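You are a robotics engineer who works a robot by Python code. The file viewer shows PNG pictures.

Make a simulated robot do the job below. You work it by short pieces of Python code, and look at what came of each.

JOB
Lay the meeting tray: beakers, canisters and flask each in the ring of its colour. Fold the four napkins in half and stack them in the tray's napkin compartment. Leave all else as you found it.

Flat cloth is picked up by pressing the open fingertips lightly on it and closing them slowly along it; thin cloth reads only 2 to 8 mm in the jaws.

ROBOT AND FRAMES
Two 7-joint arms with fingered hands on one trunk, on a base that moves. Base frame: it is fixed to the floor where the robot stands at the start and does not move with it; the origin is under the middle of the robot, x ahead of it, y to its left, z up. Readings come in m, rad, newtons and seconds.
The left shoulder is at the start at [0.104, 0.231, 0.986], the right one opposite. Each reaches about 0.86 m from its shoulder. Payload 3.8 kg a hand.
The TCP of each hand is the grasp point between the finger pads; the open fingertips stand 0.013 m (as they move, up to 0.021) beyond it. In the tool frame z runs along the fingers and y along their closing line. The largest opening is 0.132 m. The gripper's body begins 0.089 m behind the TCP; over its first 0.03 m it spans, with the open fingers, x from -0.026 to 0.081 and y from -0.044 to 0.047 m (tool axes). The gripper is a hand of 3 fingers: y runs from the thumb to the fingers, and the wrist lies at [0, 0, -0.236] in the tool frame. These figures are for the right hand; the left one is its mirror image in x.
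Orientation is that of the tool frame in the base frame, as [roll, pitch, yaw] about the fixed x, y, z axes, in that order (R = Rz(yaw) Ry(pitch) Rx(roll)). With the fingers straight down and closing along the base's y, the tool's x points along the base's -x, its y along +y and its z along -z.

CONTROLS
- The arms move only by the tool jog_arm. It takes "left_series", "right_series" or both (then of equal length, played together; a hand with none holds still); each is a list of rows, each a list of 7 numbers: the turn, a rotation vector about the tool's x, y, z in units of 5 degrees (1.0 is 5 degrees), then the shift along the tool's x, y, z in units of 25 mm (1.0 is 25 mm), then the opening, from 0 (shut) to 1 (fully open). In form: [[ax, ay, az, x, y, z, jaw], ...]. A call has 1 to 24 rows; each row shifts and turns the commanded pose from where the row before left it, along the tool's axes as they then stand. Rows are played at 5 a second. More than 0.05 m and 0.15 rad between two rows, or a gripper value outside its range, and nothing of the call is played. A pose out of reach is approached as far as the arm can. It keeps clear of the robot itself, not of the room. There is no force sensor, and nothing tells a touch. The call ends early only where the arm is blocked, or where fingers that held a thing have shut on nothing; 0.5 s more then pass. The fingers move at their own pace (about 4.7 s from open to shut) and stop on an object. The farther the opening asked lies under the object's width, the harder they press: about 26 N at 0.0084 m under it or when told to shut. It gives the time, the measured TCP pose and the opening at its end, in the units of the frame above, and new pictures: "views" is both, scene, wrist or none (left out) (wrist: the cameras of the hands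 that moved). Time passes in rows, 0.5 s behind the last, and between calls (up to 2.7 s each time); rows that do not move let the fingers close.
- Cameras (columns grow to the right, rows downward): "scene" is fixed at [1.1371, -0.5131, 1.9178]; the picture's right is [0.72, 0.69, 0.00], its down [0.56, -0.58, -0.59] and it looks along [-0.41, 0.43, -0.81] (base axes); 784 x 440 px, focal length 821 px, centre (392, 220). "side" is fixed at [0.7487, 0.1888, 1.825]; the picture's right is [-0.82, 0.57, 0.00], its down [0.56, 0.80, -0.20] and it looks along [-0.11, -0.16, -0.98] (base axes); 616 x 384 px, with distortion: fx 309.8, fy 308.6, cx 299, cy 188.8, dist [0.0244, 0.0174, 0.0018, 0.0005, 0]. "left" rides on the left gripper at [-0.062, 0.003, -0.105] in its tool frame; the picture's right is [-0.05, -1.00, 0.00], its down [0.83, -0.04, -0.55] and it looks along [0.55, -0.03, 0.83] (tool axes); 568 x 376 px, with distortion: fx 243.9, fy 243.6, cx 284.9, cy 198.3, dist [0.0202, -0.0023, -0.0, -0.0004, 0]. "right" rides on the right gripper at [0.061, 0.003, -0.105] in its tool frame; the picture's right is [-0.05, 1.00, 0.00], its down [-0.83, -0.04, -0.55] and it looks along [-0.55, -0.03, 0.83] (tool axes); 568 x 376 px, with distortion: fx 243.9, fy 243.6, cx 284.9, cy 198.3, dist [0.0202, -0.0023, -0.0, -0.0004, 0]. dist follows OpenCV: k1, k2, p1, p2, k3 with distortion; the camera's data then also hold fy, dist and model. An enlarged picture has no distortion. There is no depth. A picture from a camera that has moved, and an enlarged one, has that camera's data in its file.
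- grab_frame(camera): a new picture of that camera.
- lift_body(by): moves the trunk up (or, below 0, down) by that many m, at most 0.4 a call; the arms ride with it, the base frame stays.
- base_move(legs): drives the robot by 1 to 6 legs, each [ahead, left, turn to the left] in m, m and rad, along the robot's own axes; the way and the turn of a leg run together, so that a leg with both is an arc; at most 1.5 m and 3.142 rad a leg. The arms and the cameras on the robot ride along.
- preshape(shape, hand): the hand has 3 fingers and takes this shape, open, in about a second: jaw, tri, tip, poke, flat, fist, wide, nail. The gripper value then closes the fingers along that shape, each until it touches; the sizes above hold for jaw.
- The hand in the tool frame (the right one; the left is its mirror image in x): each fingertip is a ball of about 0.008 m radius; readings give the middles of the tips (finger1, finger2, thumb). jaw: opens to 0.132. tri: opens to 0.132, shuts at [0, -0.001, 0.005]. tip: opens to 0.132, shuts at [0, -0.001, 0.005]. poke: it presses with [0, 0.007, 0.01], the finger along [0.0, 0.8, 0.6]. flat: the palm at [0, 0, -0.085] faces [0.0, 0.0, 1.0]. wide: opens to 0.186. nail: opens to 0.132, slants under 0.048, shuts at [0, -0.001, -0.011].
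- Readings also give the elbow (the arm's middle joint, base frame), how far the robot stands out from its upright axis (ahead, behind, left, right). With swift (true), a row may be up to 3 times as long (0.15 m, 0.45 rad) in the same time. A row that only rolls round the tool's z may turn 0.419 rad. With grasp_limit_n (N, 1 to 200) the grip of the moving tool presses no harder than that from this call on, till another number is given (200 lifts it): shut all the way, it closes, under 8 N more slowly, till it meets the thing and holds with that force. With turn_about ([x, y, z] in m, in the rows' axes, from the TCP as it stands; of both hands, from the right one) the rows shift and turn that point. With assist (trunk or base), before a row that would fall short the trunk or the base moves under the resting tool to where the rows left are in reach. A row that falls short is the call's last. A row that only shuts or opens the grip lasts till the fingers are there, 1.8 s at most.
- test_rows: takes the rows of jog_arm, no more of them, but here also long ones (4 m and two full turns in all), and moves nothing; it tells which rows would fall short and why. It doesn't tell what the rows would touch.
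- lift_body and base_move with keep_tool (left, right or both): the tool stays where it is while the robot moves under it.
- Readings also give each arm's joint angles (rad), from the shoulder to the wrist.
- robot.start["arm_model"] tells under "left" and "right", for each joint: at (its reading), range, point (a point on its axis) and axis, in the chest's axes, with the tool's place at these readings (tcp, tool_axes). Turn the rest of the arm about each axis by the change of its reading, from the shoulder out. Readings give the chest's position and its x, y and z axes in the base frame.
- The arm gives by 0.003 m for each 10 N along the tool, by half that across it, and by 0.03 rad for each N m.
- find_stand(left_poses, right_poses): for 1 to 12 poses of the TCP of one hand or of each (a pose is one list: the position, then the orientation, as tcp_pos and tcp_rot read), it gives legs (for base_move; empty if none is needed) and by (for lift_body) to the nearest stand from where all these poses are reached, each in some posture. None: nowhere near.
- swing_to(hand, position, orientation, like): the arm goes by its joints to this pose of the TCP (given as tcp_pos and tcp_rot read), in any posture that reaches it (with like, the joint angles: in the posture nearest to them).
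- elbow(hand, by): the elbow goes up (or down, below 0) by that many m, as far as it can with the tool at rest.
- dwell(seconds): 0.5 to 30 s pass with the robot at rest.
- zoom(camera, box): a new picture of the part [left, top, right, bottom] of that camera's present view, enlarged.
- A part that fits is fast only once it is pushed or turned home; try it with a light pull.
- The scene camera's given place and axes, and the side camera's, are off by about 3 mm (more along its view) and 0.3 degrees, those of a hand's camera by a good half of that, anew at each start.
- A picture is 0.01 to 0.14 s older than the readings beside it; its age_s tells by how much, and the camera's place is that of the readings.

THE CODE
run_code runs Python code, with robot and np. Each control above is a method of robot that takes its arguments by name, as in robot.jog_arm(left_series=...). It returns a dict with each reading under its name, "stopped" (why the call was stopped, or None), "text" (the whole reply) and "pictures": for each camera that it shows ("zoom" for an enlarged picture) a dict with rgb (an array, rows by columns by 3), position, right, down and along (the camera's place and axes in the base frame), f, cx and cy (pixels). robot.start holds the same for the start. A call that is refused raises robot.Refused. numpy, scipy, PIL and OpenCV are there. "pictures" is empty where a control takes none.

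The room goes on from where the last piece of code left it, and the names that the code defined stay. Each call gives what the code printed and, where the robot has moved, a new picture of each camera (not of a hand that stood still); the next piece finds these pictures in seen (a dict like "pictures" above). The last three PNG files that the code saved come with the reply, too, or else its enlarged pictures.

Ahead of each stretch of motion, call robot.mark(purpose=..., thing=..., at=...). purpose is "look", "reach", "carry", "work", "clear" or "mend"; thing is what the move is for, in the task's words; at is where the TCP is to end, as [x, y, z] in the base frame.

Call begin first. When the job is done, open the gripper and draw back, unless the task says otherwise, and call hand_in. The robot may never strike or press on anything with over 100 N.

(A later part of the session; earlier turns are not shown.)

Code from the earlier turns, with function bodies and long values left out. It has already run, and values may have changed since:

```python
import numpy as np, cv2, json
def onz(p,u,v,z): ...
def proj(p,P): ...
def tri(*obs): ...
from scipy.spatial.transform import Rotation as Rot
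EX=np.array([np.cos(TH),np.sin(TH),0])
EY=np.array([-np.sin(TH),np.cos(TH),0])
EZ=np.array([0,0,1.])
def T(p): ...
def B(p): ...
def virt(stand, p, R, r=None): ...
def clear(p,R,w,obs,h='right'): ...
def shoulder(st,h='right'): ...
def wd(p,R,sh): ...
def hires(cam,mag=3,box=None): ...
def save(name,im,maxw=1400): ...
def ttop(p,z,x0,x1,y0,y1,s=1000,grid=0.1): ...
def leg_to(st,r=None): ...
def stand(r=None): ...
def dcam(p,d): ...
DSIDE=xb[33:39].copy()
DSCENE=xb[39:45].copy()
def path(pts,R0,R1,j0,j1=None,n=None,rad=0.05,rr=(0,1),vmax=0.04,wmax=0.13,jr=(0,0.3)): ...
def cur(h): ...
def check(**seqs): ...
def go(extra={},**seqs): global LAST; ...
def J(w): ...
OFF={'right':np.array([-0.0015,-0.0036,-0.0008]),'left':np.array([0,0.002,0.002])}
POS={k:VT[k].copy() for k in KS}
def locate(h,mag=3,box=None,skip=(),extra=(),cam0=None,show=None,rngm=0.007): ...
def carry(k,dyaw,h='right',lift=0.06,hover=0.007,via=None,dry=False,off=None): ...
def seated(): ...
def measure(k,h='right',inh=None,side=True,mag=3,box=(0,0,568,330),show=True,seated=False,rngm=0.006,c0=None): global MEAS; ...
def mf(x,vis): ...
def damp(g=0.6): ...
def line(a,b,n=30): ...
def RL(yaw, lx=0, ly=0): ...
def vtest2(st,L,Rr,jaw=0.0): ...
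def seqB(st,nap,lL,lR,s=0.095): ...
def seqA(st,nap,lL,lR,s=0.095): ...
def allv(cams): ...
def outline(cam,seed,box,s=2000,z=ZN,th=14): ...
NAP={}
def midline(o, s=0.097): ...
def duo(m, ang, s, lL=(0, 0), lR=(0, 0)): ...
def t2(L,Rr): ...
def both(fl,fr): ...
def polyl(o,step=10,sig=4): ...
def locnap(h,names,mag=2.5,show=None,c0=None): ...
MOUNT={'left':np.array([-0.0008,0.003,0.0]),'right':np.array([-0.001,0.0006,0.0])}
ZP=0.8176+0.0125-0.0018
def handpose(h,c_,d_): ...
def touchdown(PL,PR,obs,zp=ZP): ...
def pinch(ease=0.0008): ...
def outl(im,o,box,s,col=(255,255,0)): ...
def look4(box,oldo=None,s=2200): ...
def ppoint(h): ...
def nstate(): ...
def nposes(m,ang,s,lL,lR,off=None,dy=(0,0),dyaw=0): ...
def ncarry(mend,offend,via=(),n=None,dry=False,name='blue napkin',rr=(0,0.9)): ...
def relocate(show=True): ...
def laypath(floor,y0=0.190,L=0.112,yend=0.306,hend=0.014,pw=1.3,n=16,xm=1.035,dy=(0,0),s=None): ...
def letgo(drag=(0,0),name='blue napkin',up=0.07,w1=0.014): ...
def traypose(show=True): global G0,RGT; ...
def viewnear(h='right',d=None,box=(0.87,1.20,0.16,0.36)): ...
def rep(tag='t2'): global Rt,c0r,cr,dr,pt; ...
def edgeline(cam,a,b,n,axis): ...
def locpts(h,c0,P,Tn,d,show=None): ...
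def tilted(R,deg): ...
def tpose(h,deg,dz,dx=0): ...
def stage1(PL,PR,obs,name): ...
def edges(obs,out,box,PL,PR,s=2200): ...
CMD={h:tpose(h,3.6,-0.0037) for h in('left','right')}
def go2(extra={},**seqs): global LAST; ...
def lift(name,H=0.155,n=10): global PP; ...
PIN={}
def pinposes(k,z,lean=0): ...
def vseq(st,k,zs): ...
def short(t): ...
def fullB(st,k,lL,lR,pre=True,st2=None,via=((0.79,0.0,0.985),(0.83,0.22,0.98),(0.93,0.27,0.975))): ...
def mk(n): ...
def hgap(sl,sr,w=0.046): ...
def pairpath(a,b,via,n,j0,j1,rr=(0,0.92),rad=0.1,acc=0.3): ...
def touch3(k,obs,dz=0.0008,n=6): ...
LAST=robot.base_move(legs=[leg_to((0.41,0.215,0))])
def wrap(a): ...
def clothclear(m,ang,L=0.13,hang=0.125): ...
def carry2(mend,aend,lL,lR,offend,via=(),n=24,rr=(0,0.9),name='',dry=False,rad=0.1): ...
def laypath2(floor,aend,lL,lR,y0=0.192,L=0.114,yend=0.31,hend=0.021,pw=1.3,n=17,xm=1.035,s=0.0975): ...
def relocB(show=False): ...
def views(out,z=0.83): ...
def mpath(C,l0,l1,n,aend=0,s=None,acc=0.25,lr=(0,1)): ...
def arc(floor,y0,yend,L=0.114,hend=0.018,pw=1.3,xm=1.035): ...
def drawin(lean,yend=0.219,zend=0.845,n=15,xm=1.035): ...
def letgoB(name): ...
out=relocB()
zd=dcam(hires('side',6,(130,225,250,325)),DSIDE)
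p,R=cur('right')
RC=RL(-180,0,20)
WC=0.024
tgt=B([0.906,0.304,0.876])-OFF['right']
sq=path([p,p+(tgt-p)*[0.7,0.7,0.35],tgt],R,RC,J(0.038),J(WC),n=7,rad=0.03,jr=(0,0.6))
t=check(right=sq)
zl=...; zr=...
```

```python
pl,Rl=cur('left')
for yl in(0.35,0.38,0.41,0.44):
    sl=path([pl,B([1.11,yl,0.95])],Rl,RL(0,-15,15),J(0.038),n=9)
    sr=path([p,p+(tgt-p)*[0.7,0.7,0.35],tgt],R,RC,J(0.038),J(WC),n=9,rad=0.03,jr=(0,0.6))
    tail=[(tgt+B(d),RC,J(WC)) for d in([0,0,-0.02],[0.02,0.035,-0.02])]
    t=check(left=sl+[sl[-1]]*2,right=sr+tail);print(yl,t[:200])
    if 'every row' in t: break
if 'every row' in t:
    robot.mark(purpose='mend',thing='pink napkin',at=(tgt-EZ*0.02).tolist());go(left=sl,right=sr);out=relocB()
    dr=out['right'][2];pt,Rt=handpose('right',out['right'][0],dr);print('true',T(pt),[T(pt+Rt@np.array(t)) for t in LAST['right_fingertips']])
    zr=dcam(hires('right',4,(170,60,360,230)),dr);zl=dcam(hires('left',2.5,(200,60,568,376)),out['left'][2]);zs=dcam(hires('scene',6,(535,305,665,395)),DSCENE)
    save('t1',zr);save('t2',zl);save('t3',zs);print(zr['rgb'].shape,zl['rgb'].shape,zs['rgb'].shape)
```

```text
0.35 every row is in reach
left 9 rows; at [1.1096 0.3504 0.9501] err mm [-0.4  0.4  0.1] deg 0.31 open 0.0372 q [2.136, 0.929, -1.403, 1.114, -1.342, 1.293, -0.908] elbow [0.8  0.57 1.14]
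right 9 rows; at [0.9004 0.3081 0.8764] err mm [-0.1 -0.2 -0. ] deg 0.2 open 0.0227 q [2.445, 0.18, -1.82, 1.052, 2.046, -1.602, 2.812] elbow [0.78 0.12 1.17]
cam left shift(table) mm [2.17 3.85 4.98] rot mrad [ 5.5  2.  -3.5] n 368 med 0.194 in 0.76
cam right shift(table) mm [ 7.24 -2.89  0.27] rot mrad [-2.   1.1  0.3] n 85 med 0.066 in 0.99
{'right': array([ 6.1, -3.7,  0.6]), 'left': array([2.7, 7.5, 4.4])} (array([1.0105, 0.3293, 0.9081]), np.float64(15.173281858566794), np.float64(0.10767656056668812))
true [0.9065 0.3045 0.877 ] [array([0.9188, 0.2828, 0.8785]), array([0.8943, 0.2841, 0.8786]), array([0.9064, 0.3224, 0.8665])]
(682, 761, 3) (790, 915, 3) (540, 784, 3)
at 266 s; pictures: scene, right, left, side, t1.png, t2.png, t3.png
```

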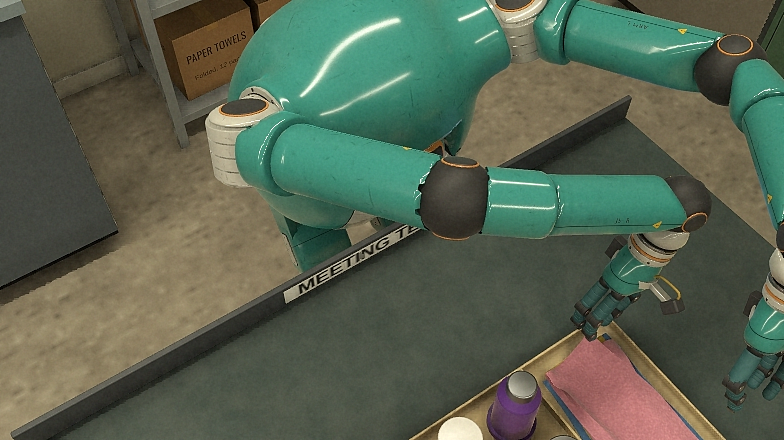

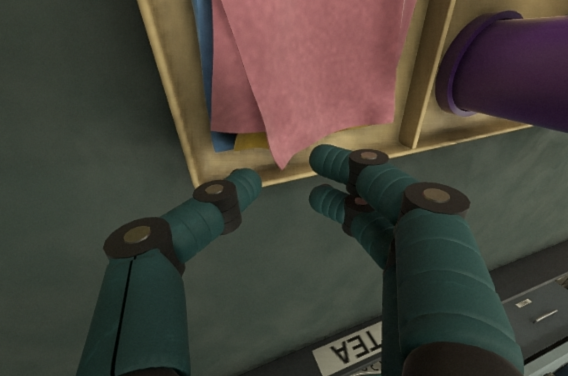

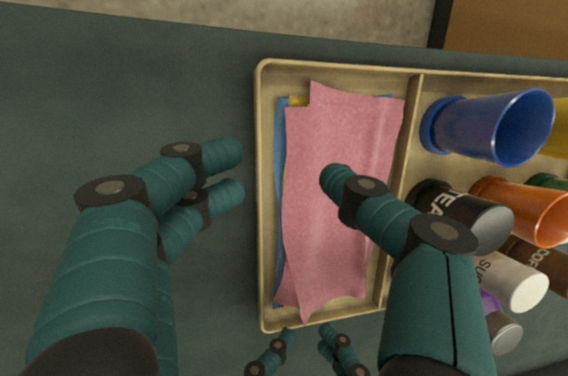

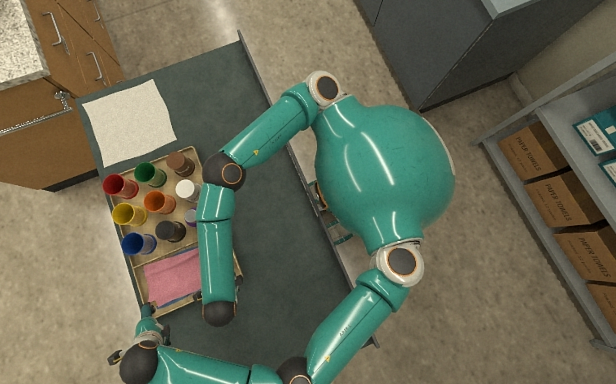

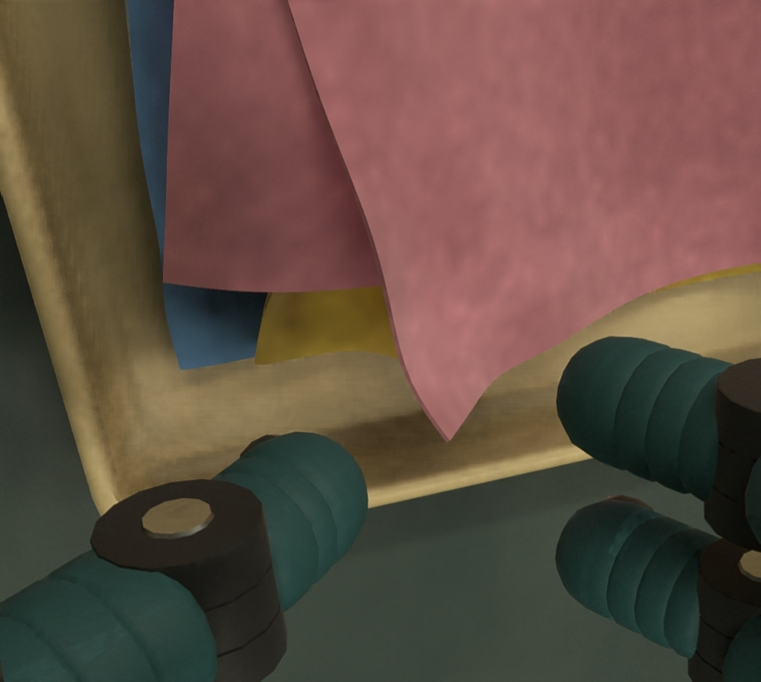

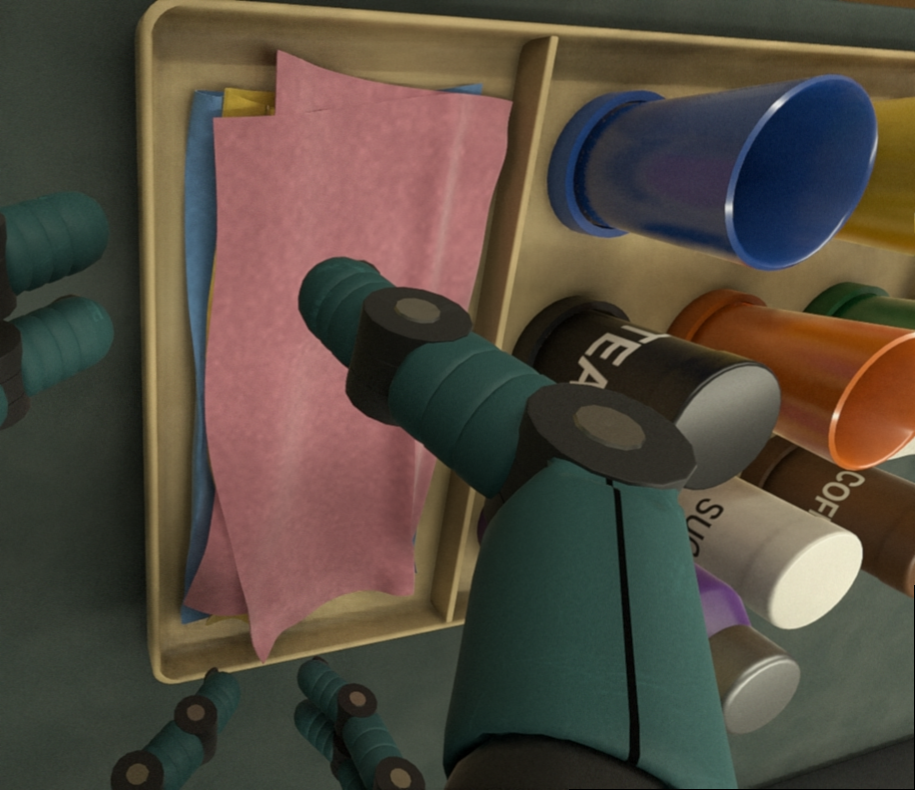

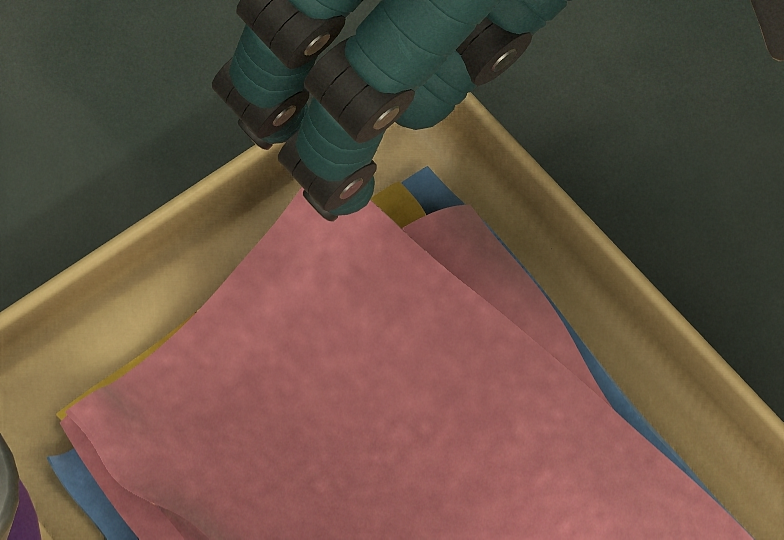

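```python
print('corner',[ (T(X),e) for X,e in [tri((zr,448,441),(zl,263,663))]])
def match(camA,pts,camB,poly):
    poly=np.array(poly,float);t=np.linspace(0,len(poly)-1,400);Q=np.stack([np.interp(t,np.arange(len(poly)),poly[:,i]) for i in range(2)],1)
    for u,v in pts:
        best=None
        for z in np.arange(0.82,0.87,0.0003):
            X=onz(camA,u,v,z);d=np.linalg.norm(Q-proj(camB,X)[0],axis=1).min()
            if best is None or d<best[0]:best=(d,X)
        print((u,v),T(best[1]),round(best[0],1))
print('hem');match(zr,[(402,365),(384,285),(365,215),(330,120),(290,0)],zs,[(372,200),(402,228),(440,265),(520,330),(600,400)])
print('near edge');match(zr,[(495,380),(560,346),(620,310),(660,290)],zl,[(263,663),(275,640),(288,628),(310,615),(335,598),(365,590),(395,595)])
print('lower near edge');match(zr,[(380,287),(280,292)],zl,[(186,603),(200,612),(225,615),(246,614)])
print('yellow near edge',[T(X) for X,e in[tri((zr,257,364),(zs,402,182))]])
print('far',T(tri((zl,278,50),(dcam(out['left'][0],out['left'][2]),*proj(dcam(out['left'][0],out['left'][2]),onz(zl,278,50,0.83))[0]))[0]) if False else [T(onz(zl,278,50,z)) for z in(0.825,0.833,0.841)],[T(onz(zl,214,118,z)) for z in(0.825,0.833,0.841)])
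```

```text
corner [(array([0.9036, 0.2999, 0.8541]), [0.0003, 0.0003])]
hem
(402, 365) [0.9143 0.304  0.8488] 12.8
(384, 285) [0.9253 0.3049 0.8464] 0.2
(365, 215) [0.9346 0.3062 0.8449] 0.1
(330, 120) [0.9464 0.309  0.8428] 0.1
(290, 0) [0.9601 0.312  0.8416] 0.2
near edge
(495, 380) [0.9062 0.2875 0.8425] 0.1
(560, 346) [0.907  0.2734 0.8362] 0.1
(620, 310) [0.9101 0.2609 0.8332] 0.1
(660, 290) [0.9108 0.2511 0.8293] 0.2
lower near edge
(380, 287) [0.9238 0.3045 0.8425] 2.5
(280, 292) [0.9248 0.3185 0.8407] 0.1
yellow near edge [array([0.912 , 0.3222, 0.831 ])]
far [array([1.1739, 0.2962, 0.825 ]), array([1.1729, 0.2991, 0.833 ]), array([1.1719, 0.302 , 0.841 ])] [array([1.1491, 0.3209, 0.825 ]), array([1.1489, 0.323 , 0.833 ]), array([1.1488, 0.3251, 0.841 ])]
at 266 s; pictures: none, as the robot has not moved
```

```python
p,R=cur('right');thumbc=B([0.9055,0.3015,0.844]);tcp=thumbc-Rt@np.array([0,-0.009,0.004]);p1=tcp-OFF['right'];print(T(tcp),T(p1-p))
sq=[(p+(p1-p)*0.3+EY*0.002,R,J(WC)),(p+(p1-p)*0.7+EY*0.003,R,J(WC)),(p1+EZ*0.003+EY*0.002,R,J(WC)),(p1+EZ*0.002+EY*0.0015,R,J(0.018)),(p1+EZ*0.001+EY*0.001,R,J(0.012)),(p1,R,0),(p1,R,0)]
CMD['right']=(p,R);go2(dict(grasp_limit_n=8),right=sq)
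zr=dcam(hires('right',4,(190,80,380,240)),dr);zl=dcam(hires('left',6,(245,275,365,360)),out['left'][2]);zs=dcam(hires('scene',6,(535,305,665,395)),DSCENE)
save('t1',zr);save('t2',zl);save('t3',zs)
```

```text
[0.9055 0.2944 0.8508] [-0.001  -0.0101 -0.0262]
right 7 rows; at [0.8997 0.2981 0.8502] err mm [ 0.3 -0.  -0. ] rot err deg [0.11 0.   0.06] open 0.001 [[0.0108, 0.0089, 0.0046], [-0.0122, 0.0082, 0.0052], [-0.0001, -0.0097, 0.0039]]
at 268 s; pictures: scene, right, side, t1.png, t2.png, t3.png
```

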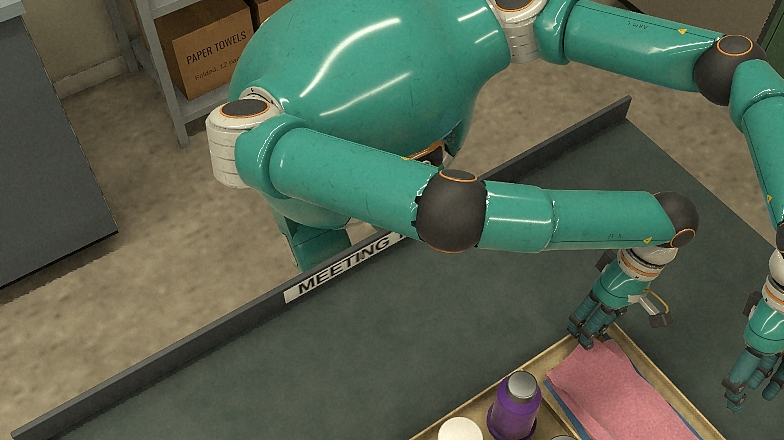

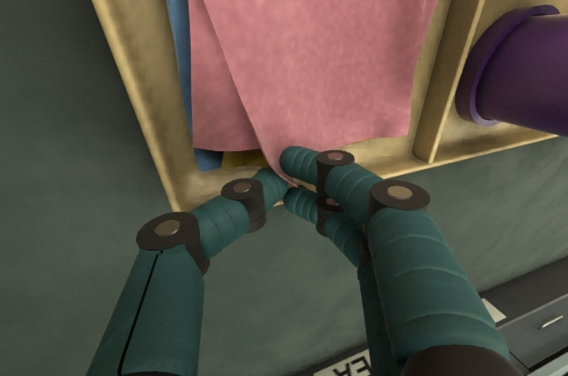

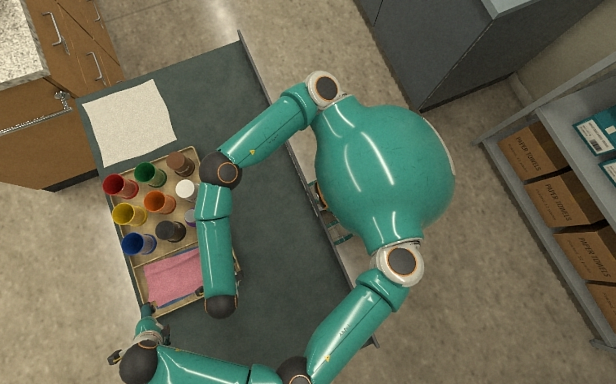

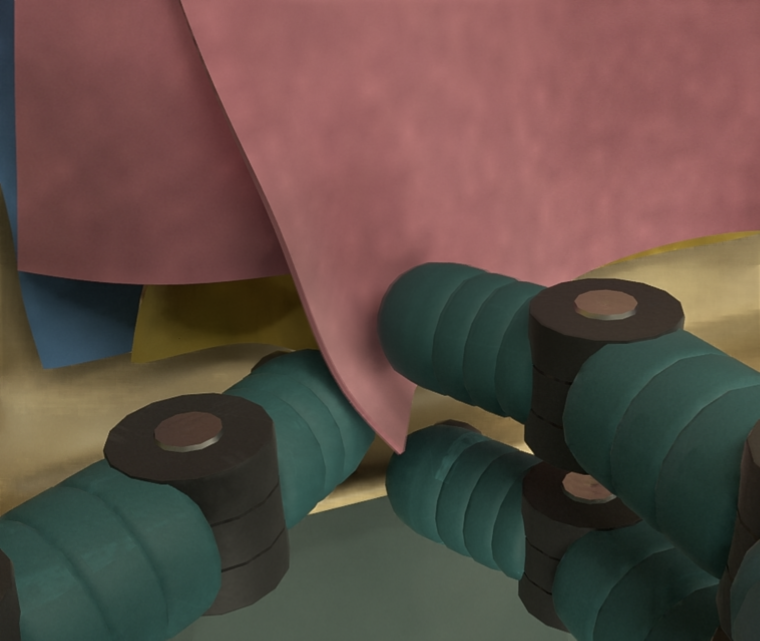

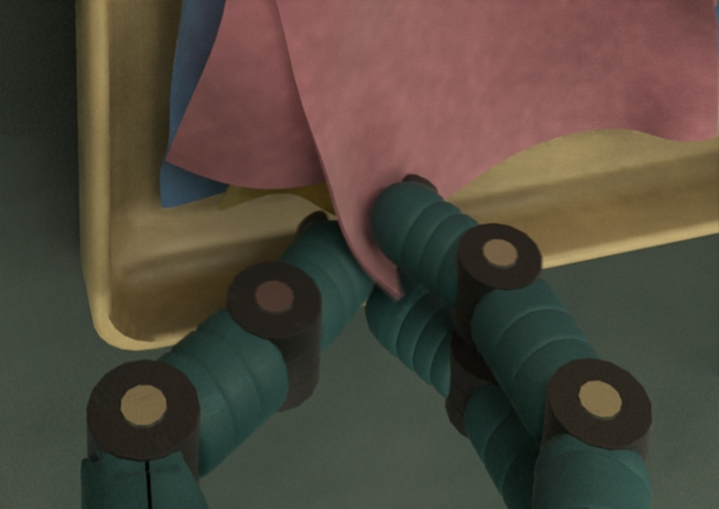

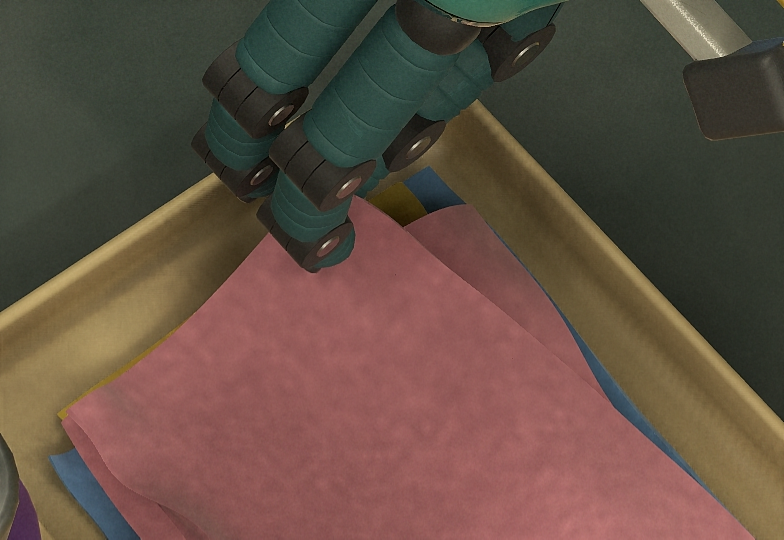

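```python
p1,R=CMD['right'];p2=p1+B([-0.001,0,-0.003])
go2(right=[(p1+(p2-p1)*0.6,R,0),(p2,R,0),(p2,R,0)])
zr=dcam(hires('right',4,(190,80,380,240)),dr);save('t1',zr)
```

```text
right 3 rows; at [0.8992 0.2984 0.8498] err mm [0.8 0.3 2.6] rot err deg [0.   0.   0.06] open 0.0 [[0.0123, 0.005, 0.0056], [-0.0127, 0.0031, 0.0042], [0.0003, -0.005, 0.0028]]
at 272 s; pictures: scene, side, t1.png
```

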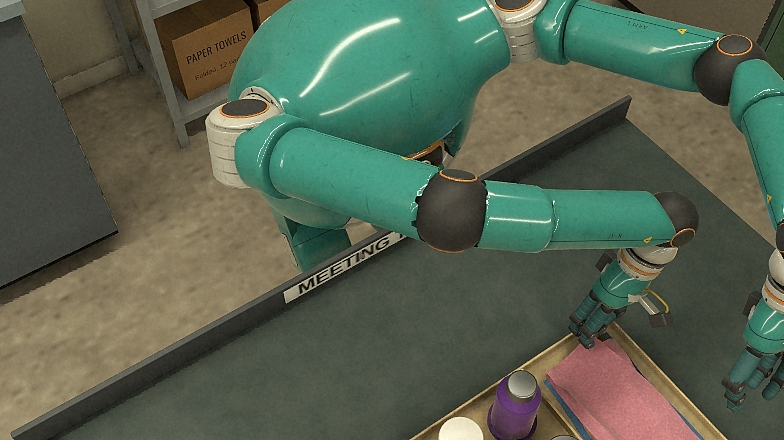

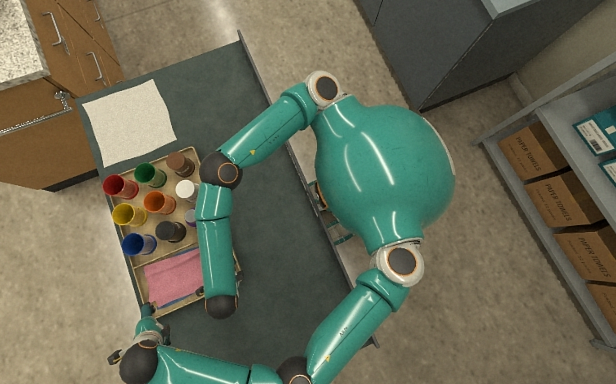

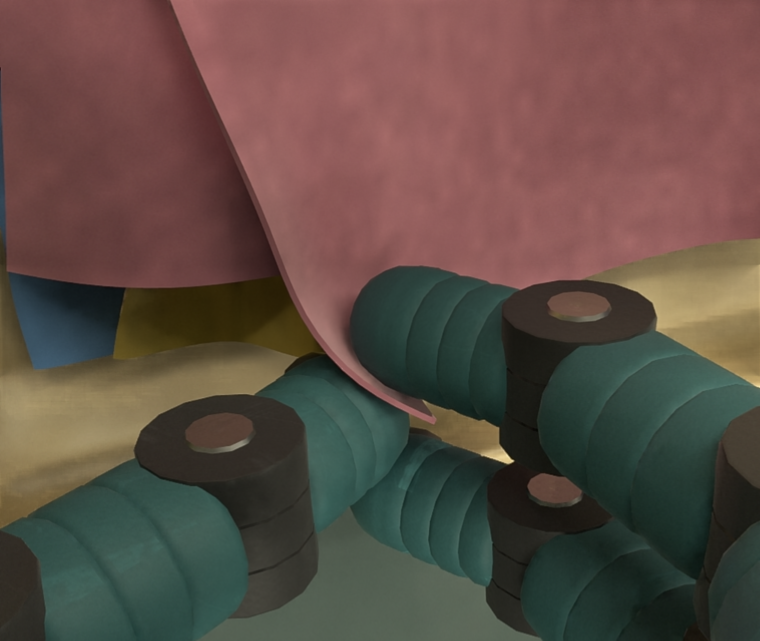

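```python
p2,R=CMD['right']
sq=[(p2+B(d),R,0) for d in([0.001,0.001,0.006],[0.002,0.006,0.0115],[0.006,0.013,0.013],[0.010,0.020,0.013],[0.0135,0.026,0.0125],[0.015,0.029,0.012])]
go2(right=sq)
out=relocB();views(out,0.836)
```

```text
right 6 rows; at [0.9135 0.3276 0.8591] err mm [ 0.1  0.5 -0.1] rot err deg [0.   0.   0.06] open 0.0 [[0.0123, 0.005, 0.0056], [-0.0127, 0.0031, 0.0042], [0.0003, -0.005, 0.0028]]
cam left shift(table) mm [3.57 0.84 5.03] rot mrad [  5.5   1.5 -10. ] n 358 med 0.176 in 0.79
cam right shift(table) mm [ 7.41 -4.86  0.24] rot mrad [-3.1  2.1  0.3] n 74 med 0.074 in 0.88
{'right': array([ 6.2, -5.7,  0.7]), 'left': array([4. , 4.7, 4.4])} (array([1.0177, 0.3365, 0.8995]), np.float64(10.374107061149134), np.float64(0.09971416404235421))
at 276 s; pictures: scene, right, side, t1.png, t2.png, t3.png
```

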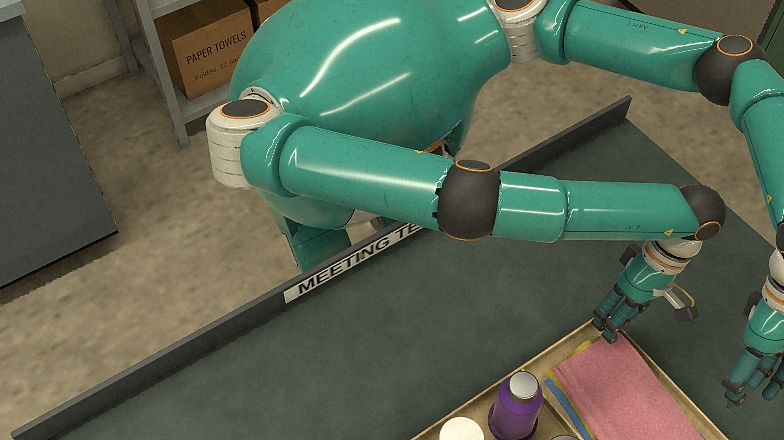

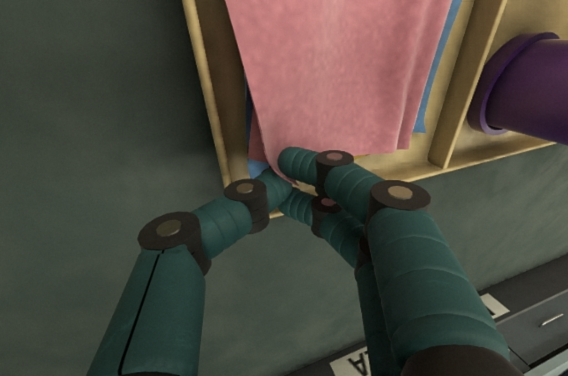

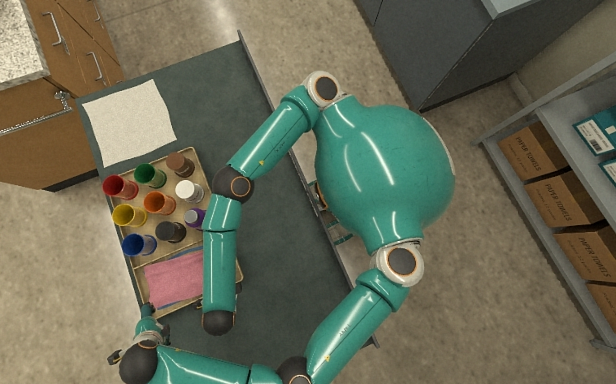

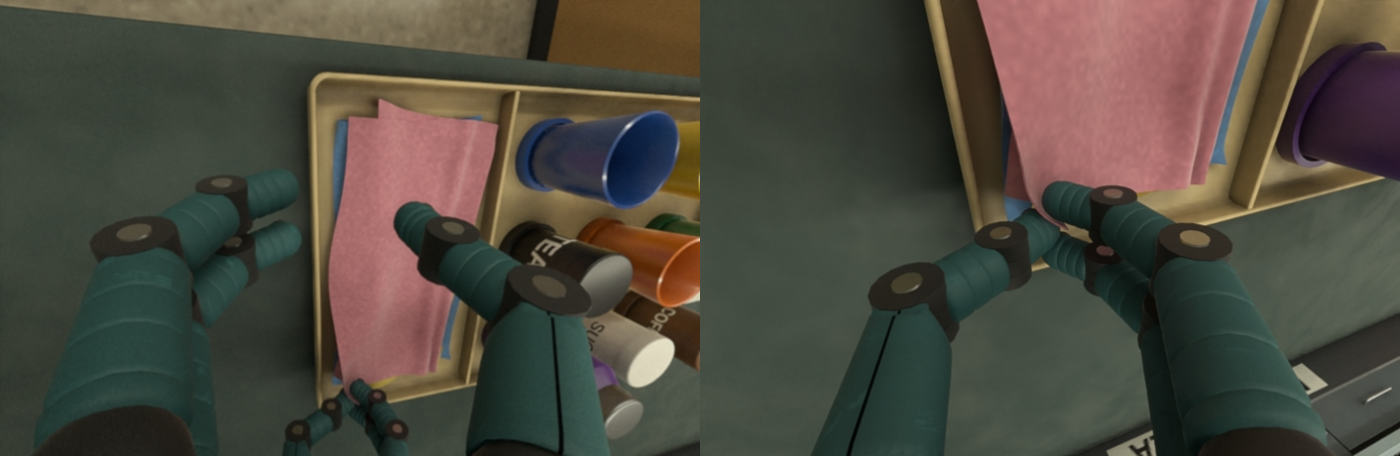

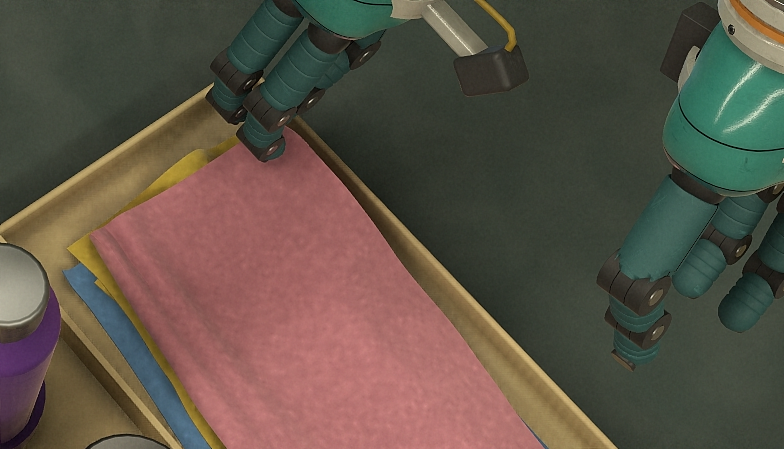

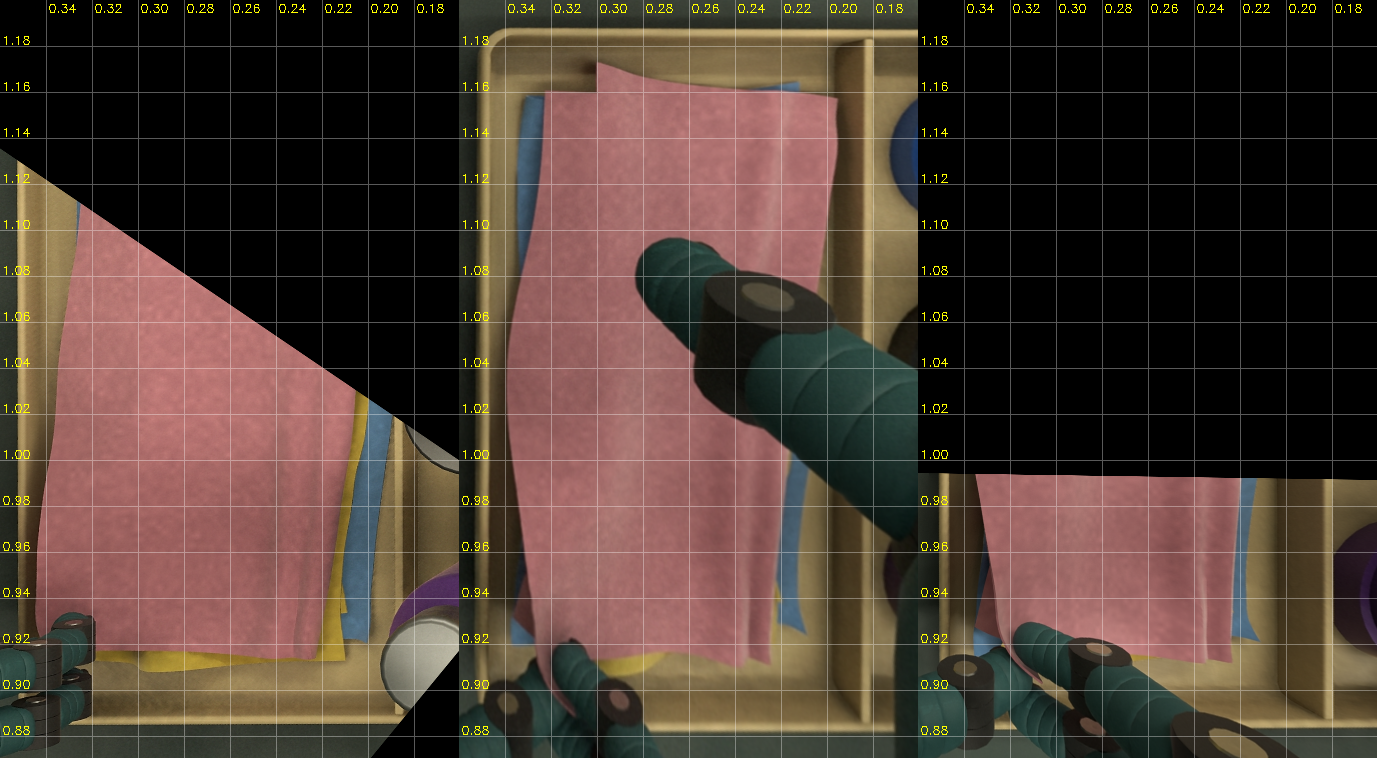

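```python
p3,R=CMD['right']
sq=[(p3+B(d),R,J(w)) for d,w in(([0,0,0],0.012),([-0.002,0.001,0.002],0.017),([-0.008,0.003,0.008],0.022),([-0.016,0.004,0.022],0.027),([-0.024,0.002,0.042],0.032),([-0.030,0,0.056],0.037))]
robot.mark(purpose='clear',thing='pink napkin',at=sq[-1][0].tolist());go2(right=sq)
traypose(False)
out=relocB();views(out,0.836)
```

```text
right 6 rows; at [0.8833 0.3271 0.9147] err mm [-0.1  0.  -0.5] rot err deg [ 0.   -0.06  0.06] open 0.0364 [[0.0116, 0.0267, 0.0046], [-0.0116, 0.0261, 0.0052], [0.0001, -0.0276, 0.0042]]
tray moved mm [1.34 1.73] deg 0.38 now [1.0367 0.0337 0.8326 0.003  0.0963] [(903, 0.13), (83, 0.18)]
cam left shift(table) mm [2.58 3.16 4.91] rot mrad [ 5.2  1.6 -3.3] n 366 med 0.161 in 0.77
cam right shift(table) mm [ 6.65 -2.31  0.98] rot mrad [-3.4 -5.5 -0.4] n 61 med 0.059 in 0.93
{'right': array([ 6.2, -3.2,  1. ]), 'left': array([3.2, 6.8, 4.3])} (array([1.0022, 0.3386, 0.9273]), np.float64(9.102792518675553), np.float64(0.11417994535926478))
at 278 s; pictures: scene, right, side, t1.png, t2.png, t3.png
```

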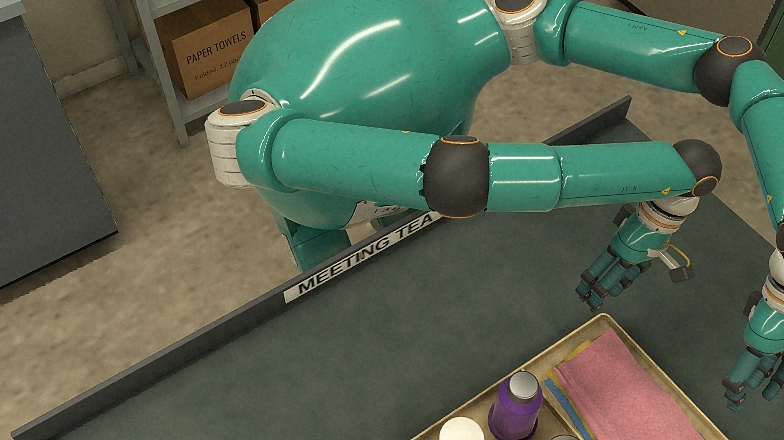

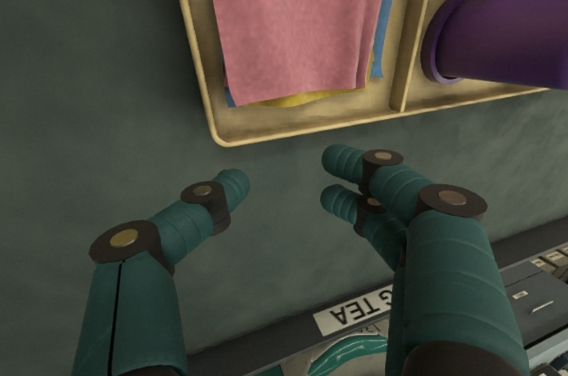

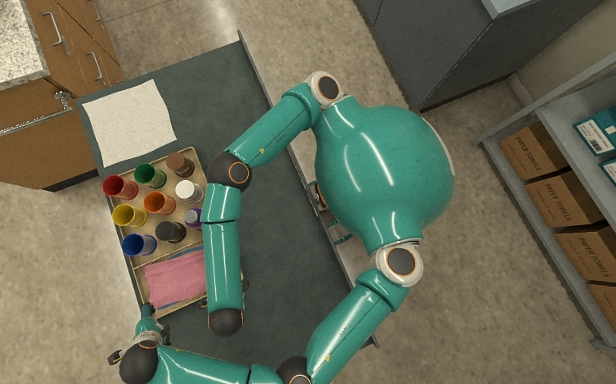

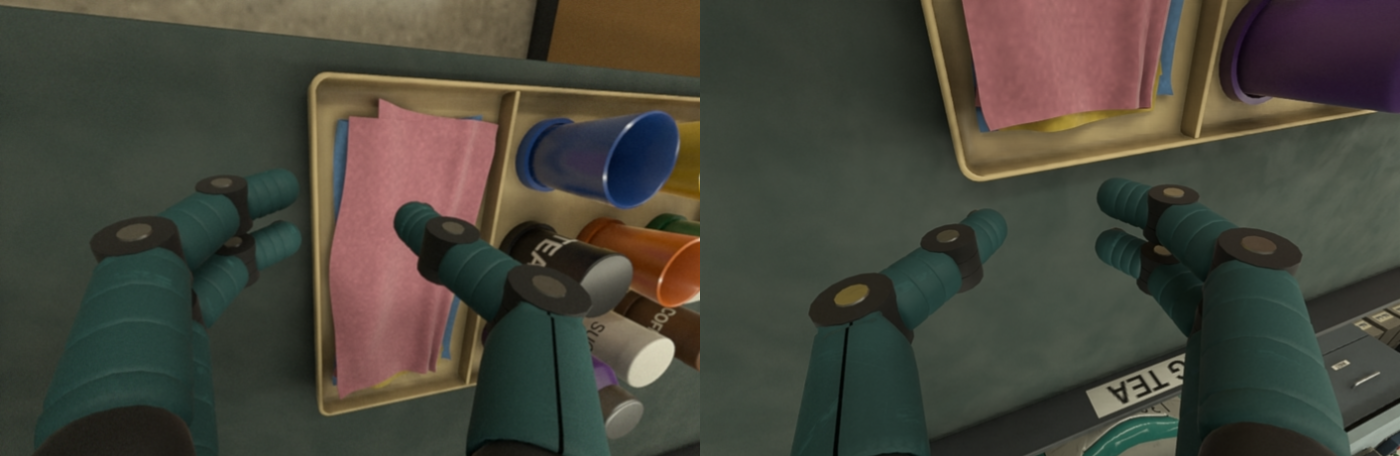

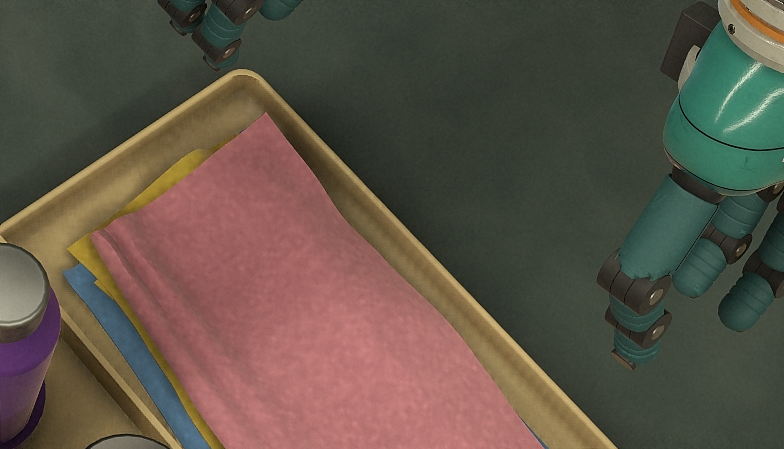

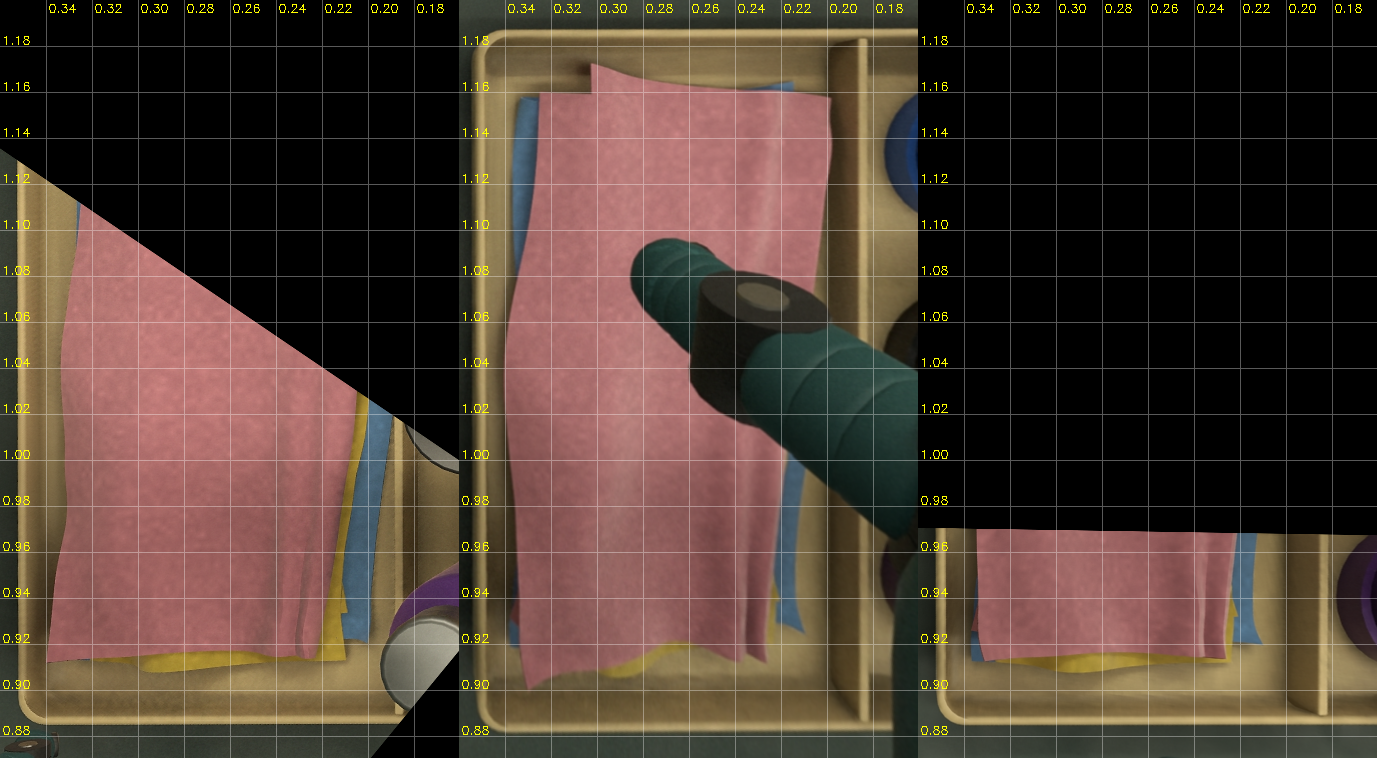

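```python
sd=dcam(robot.grab_frame(camera='side')['pictures']['side'],DSIDE)
for n,(u,v) in dict(top_corner=(47,66),top_edge=(17,0),top_left=(0,82)).items(): print(n,[T(onz(sd,u,v,z)) for z in(0.85,0.9,0.95)])
for n,(u,v) in dict(foot=(124,86),foot2=(103,0)).items(): print(n,T(onz(sd,u,v,0.0)))
save('t1',hires('side',3,(0,0,260,200)))
for st in[(0.41,-0.18,0),(0.415,-0.16,0),(0.412,-0.135,-5),(0.412,-0.12,-7),(0.412,-0.10,-9),(0.415,-0.14,-5)]:
    a,b=pinposes('white',0.83);print(st,round(wd(*a,shoulder(st,'left')),3),round(wd(*b,shoulder(st,'right')),3))
o=NAP['white']
for y in(-0.1955,-0.29,-0.3895):
    k=abs(o[:,1]-y)<0.001;print(y,o[k,0].min(),o[k,0].max(),(o[k,0].min()+o[k,0].max())/2)
```

```text
top_corner [array([ 1.2389, -0.5746,  0.85  ]), array([ 1.2111, -0.5276,  0.9   ]), array([ 1.1833, -0.4807,  0.95  ])]
top_edge [array([ 1.2596, -0.8549,  0.85  ]), array([ 1.2307, -0.7936,  0.9   ]), array([ 1.2019, -0.7323,  0.95  ])]
top_left [array([ 1.3906, -0.5705,  0.85  ]), array([ 1.355 , -0.5237,  0.9   ]), array([ 1.3194, -0.4769,  0.95  ])]
foot [ 1.3143 -1.0605  0.    ]
foot2 [ 1.2481 -1.7107  0.    ]
(0.41, -0.18, 0) 0.614 0.565
(0.415, -0.16, 0) 0.618 0.56
(0.412, -0.135, -5) 0.61 0.584
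(0.412, -0.12, -7) 0.609 0.593
(0.412, -0.1, -9) 0.61 0.602
(0.415, -0.14, -5) 0.605 0.581
-0.1955 0.9345000000000001 1.1835 1.0590000000000002
-0.29 0.9275 1.1815 1.0545
-0.3895 0.9355 1.1840000000000002 1.0597500000000002
at 278 s; pictures: t1.png
```

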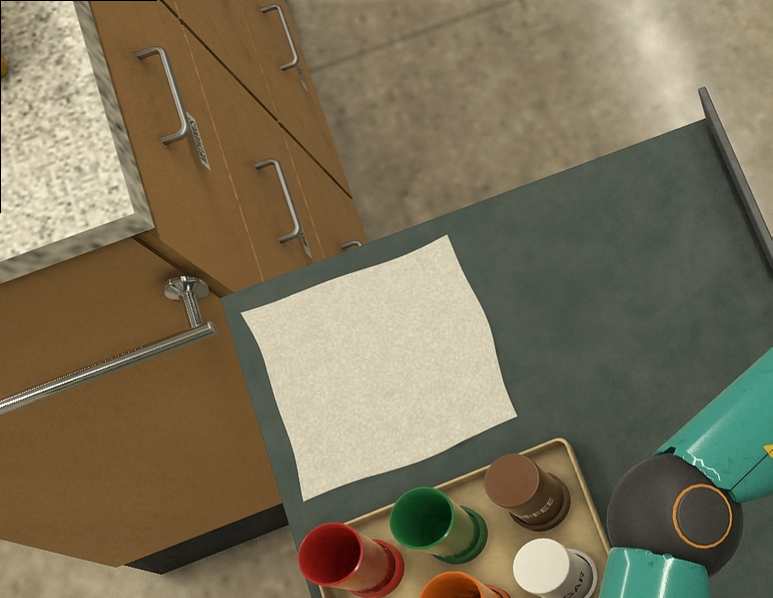

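```python
PIN['white']=[np.array([1.0595,-0.1955]),np.array([1.060,-0.3895])]
STW=(0.412,-0.158,-6);W0=0.023
a,b=pinposes('white',0.83);print(round(wd(*a,shoulder(STW,'left')),3),round(wd(*b,shoulder(STW,'right')),3))
a,b=pinposes('white',0.945,-7);a=(a[0]-EX*0.01,a[1]);b=(b[0]-EX*0.01,b[1])
a=virt(STW,a[0]-B([.004,.005,.003]),a[1]);b=virt(STW,b[0]-B([.004,-.005,-.001]),b[1]);print(T(a[0]),T(b[0]))
sl,sr,ok=pairpath(a,b,[[1.02,0.25,0.99],[1.05,0.13,0.985]],17,J(0.037),J(W0),rad=0.08)
print([T(s[0]).round(3) for s in sr])
```

```text
0.597 0.588
[1.045  0.2456 0.942 ] [1.0636 0.0625 0.946 ]
every row is in reach (np.float64(0.015464765377885705), 'purple') steps 0.032 0.153 gap 0.061
[array([0.885, 0.322, 0.917]), array([0.888, 0.31 , 0.922]), array([0.894, 0.291, 0.93 ]), array([0.902, 0.267, 0.94 ]), array([0.913, 0.24 , 0.95 ]), array([0.926, 0.212, 0.959]), array([0.942, 0.185, 0.967]), array([0.958, 0.16 , 0.974]), array([0.975, 0.136, 0.98 ]), array([0.993, 0.114, 0.983]), array([1.011, 0.094, 0.985]), array([1.028, 0.076, 0.984]), array([1.044, 0.061, 0.98 ]), array([1.057, 0.055, 0.968]), array([1.062, 0.057, 0.957]), array([1.063, 0.061, 0.949]), array([1.064, 0.062, 0.946])]
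at 278 s; pictures: scene, side
```

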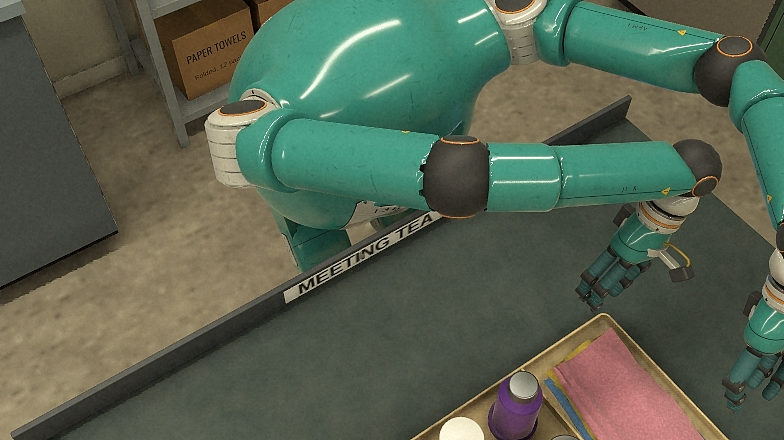

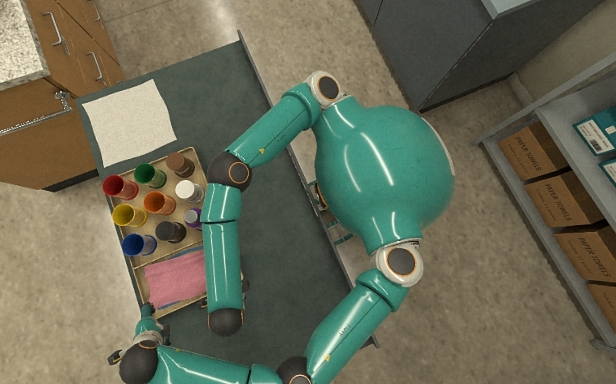

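```python
sl,sr,ok=pairpath(a,b,[[1.045,0.27,0.995],[1.055,0.17,0.985]],18,J(0.037),J(W0),rad=0.08,rr=(0,0.97))
def sweep(st,L,Rr):
    s0=np.array(stand());best=(9,)
    for t in np.linspace(0,1,30):
        s=s0+(np.array(st)-s0)*t;Q=Rot.from_euler('z',s[2]-s0[2],degrees=True).as_matrix()
        for h,(p,R) in(('left',L),('right',Rr)):
            c=clear(Q@(p+OFF[h]-B([s0[0],s0[1],0]))+B([s[0],s[1],0]),Q@R,0.025,POS,h);best=min(best,c)
    return best
cs=sweep(STW,a,b);print(cs)
if ok and cs[0]>0.02:
    robot.mark(purpose='reach',thing='white napkin',at=B([*PIN['white'][1],ZP]).tolist())
    go(left=sl,right=sr)
    LAST=robot.base_move(legs=[leg_to(STW)]);print(LAST['stopped'],stand(),T(cur('left')[0]),T(cur('right')[0]))
    a,b=pinposes('white',0.83);print(round(wd(*a,shoulder(stand(),'left')),3),round(wd(*b,shoulder(stand(),'right')),3))
    obs={}
    for h,o in(('left',[.004,.005,.003]),('right',[.004,-.005,-.001])):
        OFF[h]=B(o)
        c0,c,d=locnap(h,['white'],show='loc_'+h);obs[h]=(c0,d);pt,Rt=handpose(h,c0,d);OFF[h]=pt-cur(h)[0];print(h,T(pt),T(OFF[h])*1000)
    box=(0.87,1.20,0.16,0.36);save('t3',np.hstack([ttop(x,0.836,*box,2300,0.02) for x in(dcam(hires('scene',5,(520,300,740,440)),DSCENE),dcam(hires('side',6,(130,225,250,325)),DSIDE))]))
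```

```text
every row is in reach (np.float64(0.029454268315929046), 'purple') steps 0.029 0.137 gap 0.061
(np.float64(0.028817251882541035), 'green')
left 18 rows; at [1.045  0.2456 0.9421] err mm [-0.1  0.1  0.1] deg 0.31 open 0.0223 q [2.325, 0.621, -1.599, 1.051, -1.293, 1.487, 1.011] elbow [0.81 0.46 1.17]
right 18 rows; at [1.0639 0.0634 0.9466] err mm [0.3 0.9 0.6] deg 0.28 open 0.0233 q [2.283, 0.911, -1.62, 1.164, 1.852, -1.463, 0.604] elbow [ 0.79 -0.11  1.17]
None (0.4114, -0.1536, -6.45) [ 1.0446 -0.1976  0.9417] [ 1.0442 -0.3813  0.9469]
0.599 0.59
cam left shift mm [3.81 1.65 2.97] rot [ 3.5 -6.1 -0.2] n 112 med 0.079 in 0.97
left [ 1.0461 -0.1948  0.9442] [1.4556 2.8209 2.4888]
cam right shift mm [-0.61 -6.76 -1.11] rot [-5.1  0.6 -1. ] n 84 med 0.045 in 1.0
right [ 1.0441 -0.3896  0.9462] [-0.1364 -8.2972 -0.7126]
at 286 s; pictures: scene, right, left, side, loc_left.png, loc_right.png, t3.png
```

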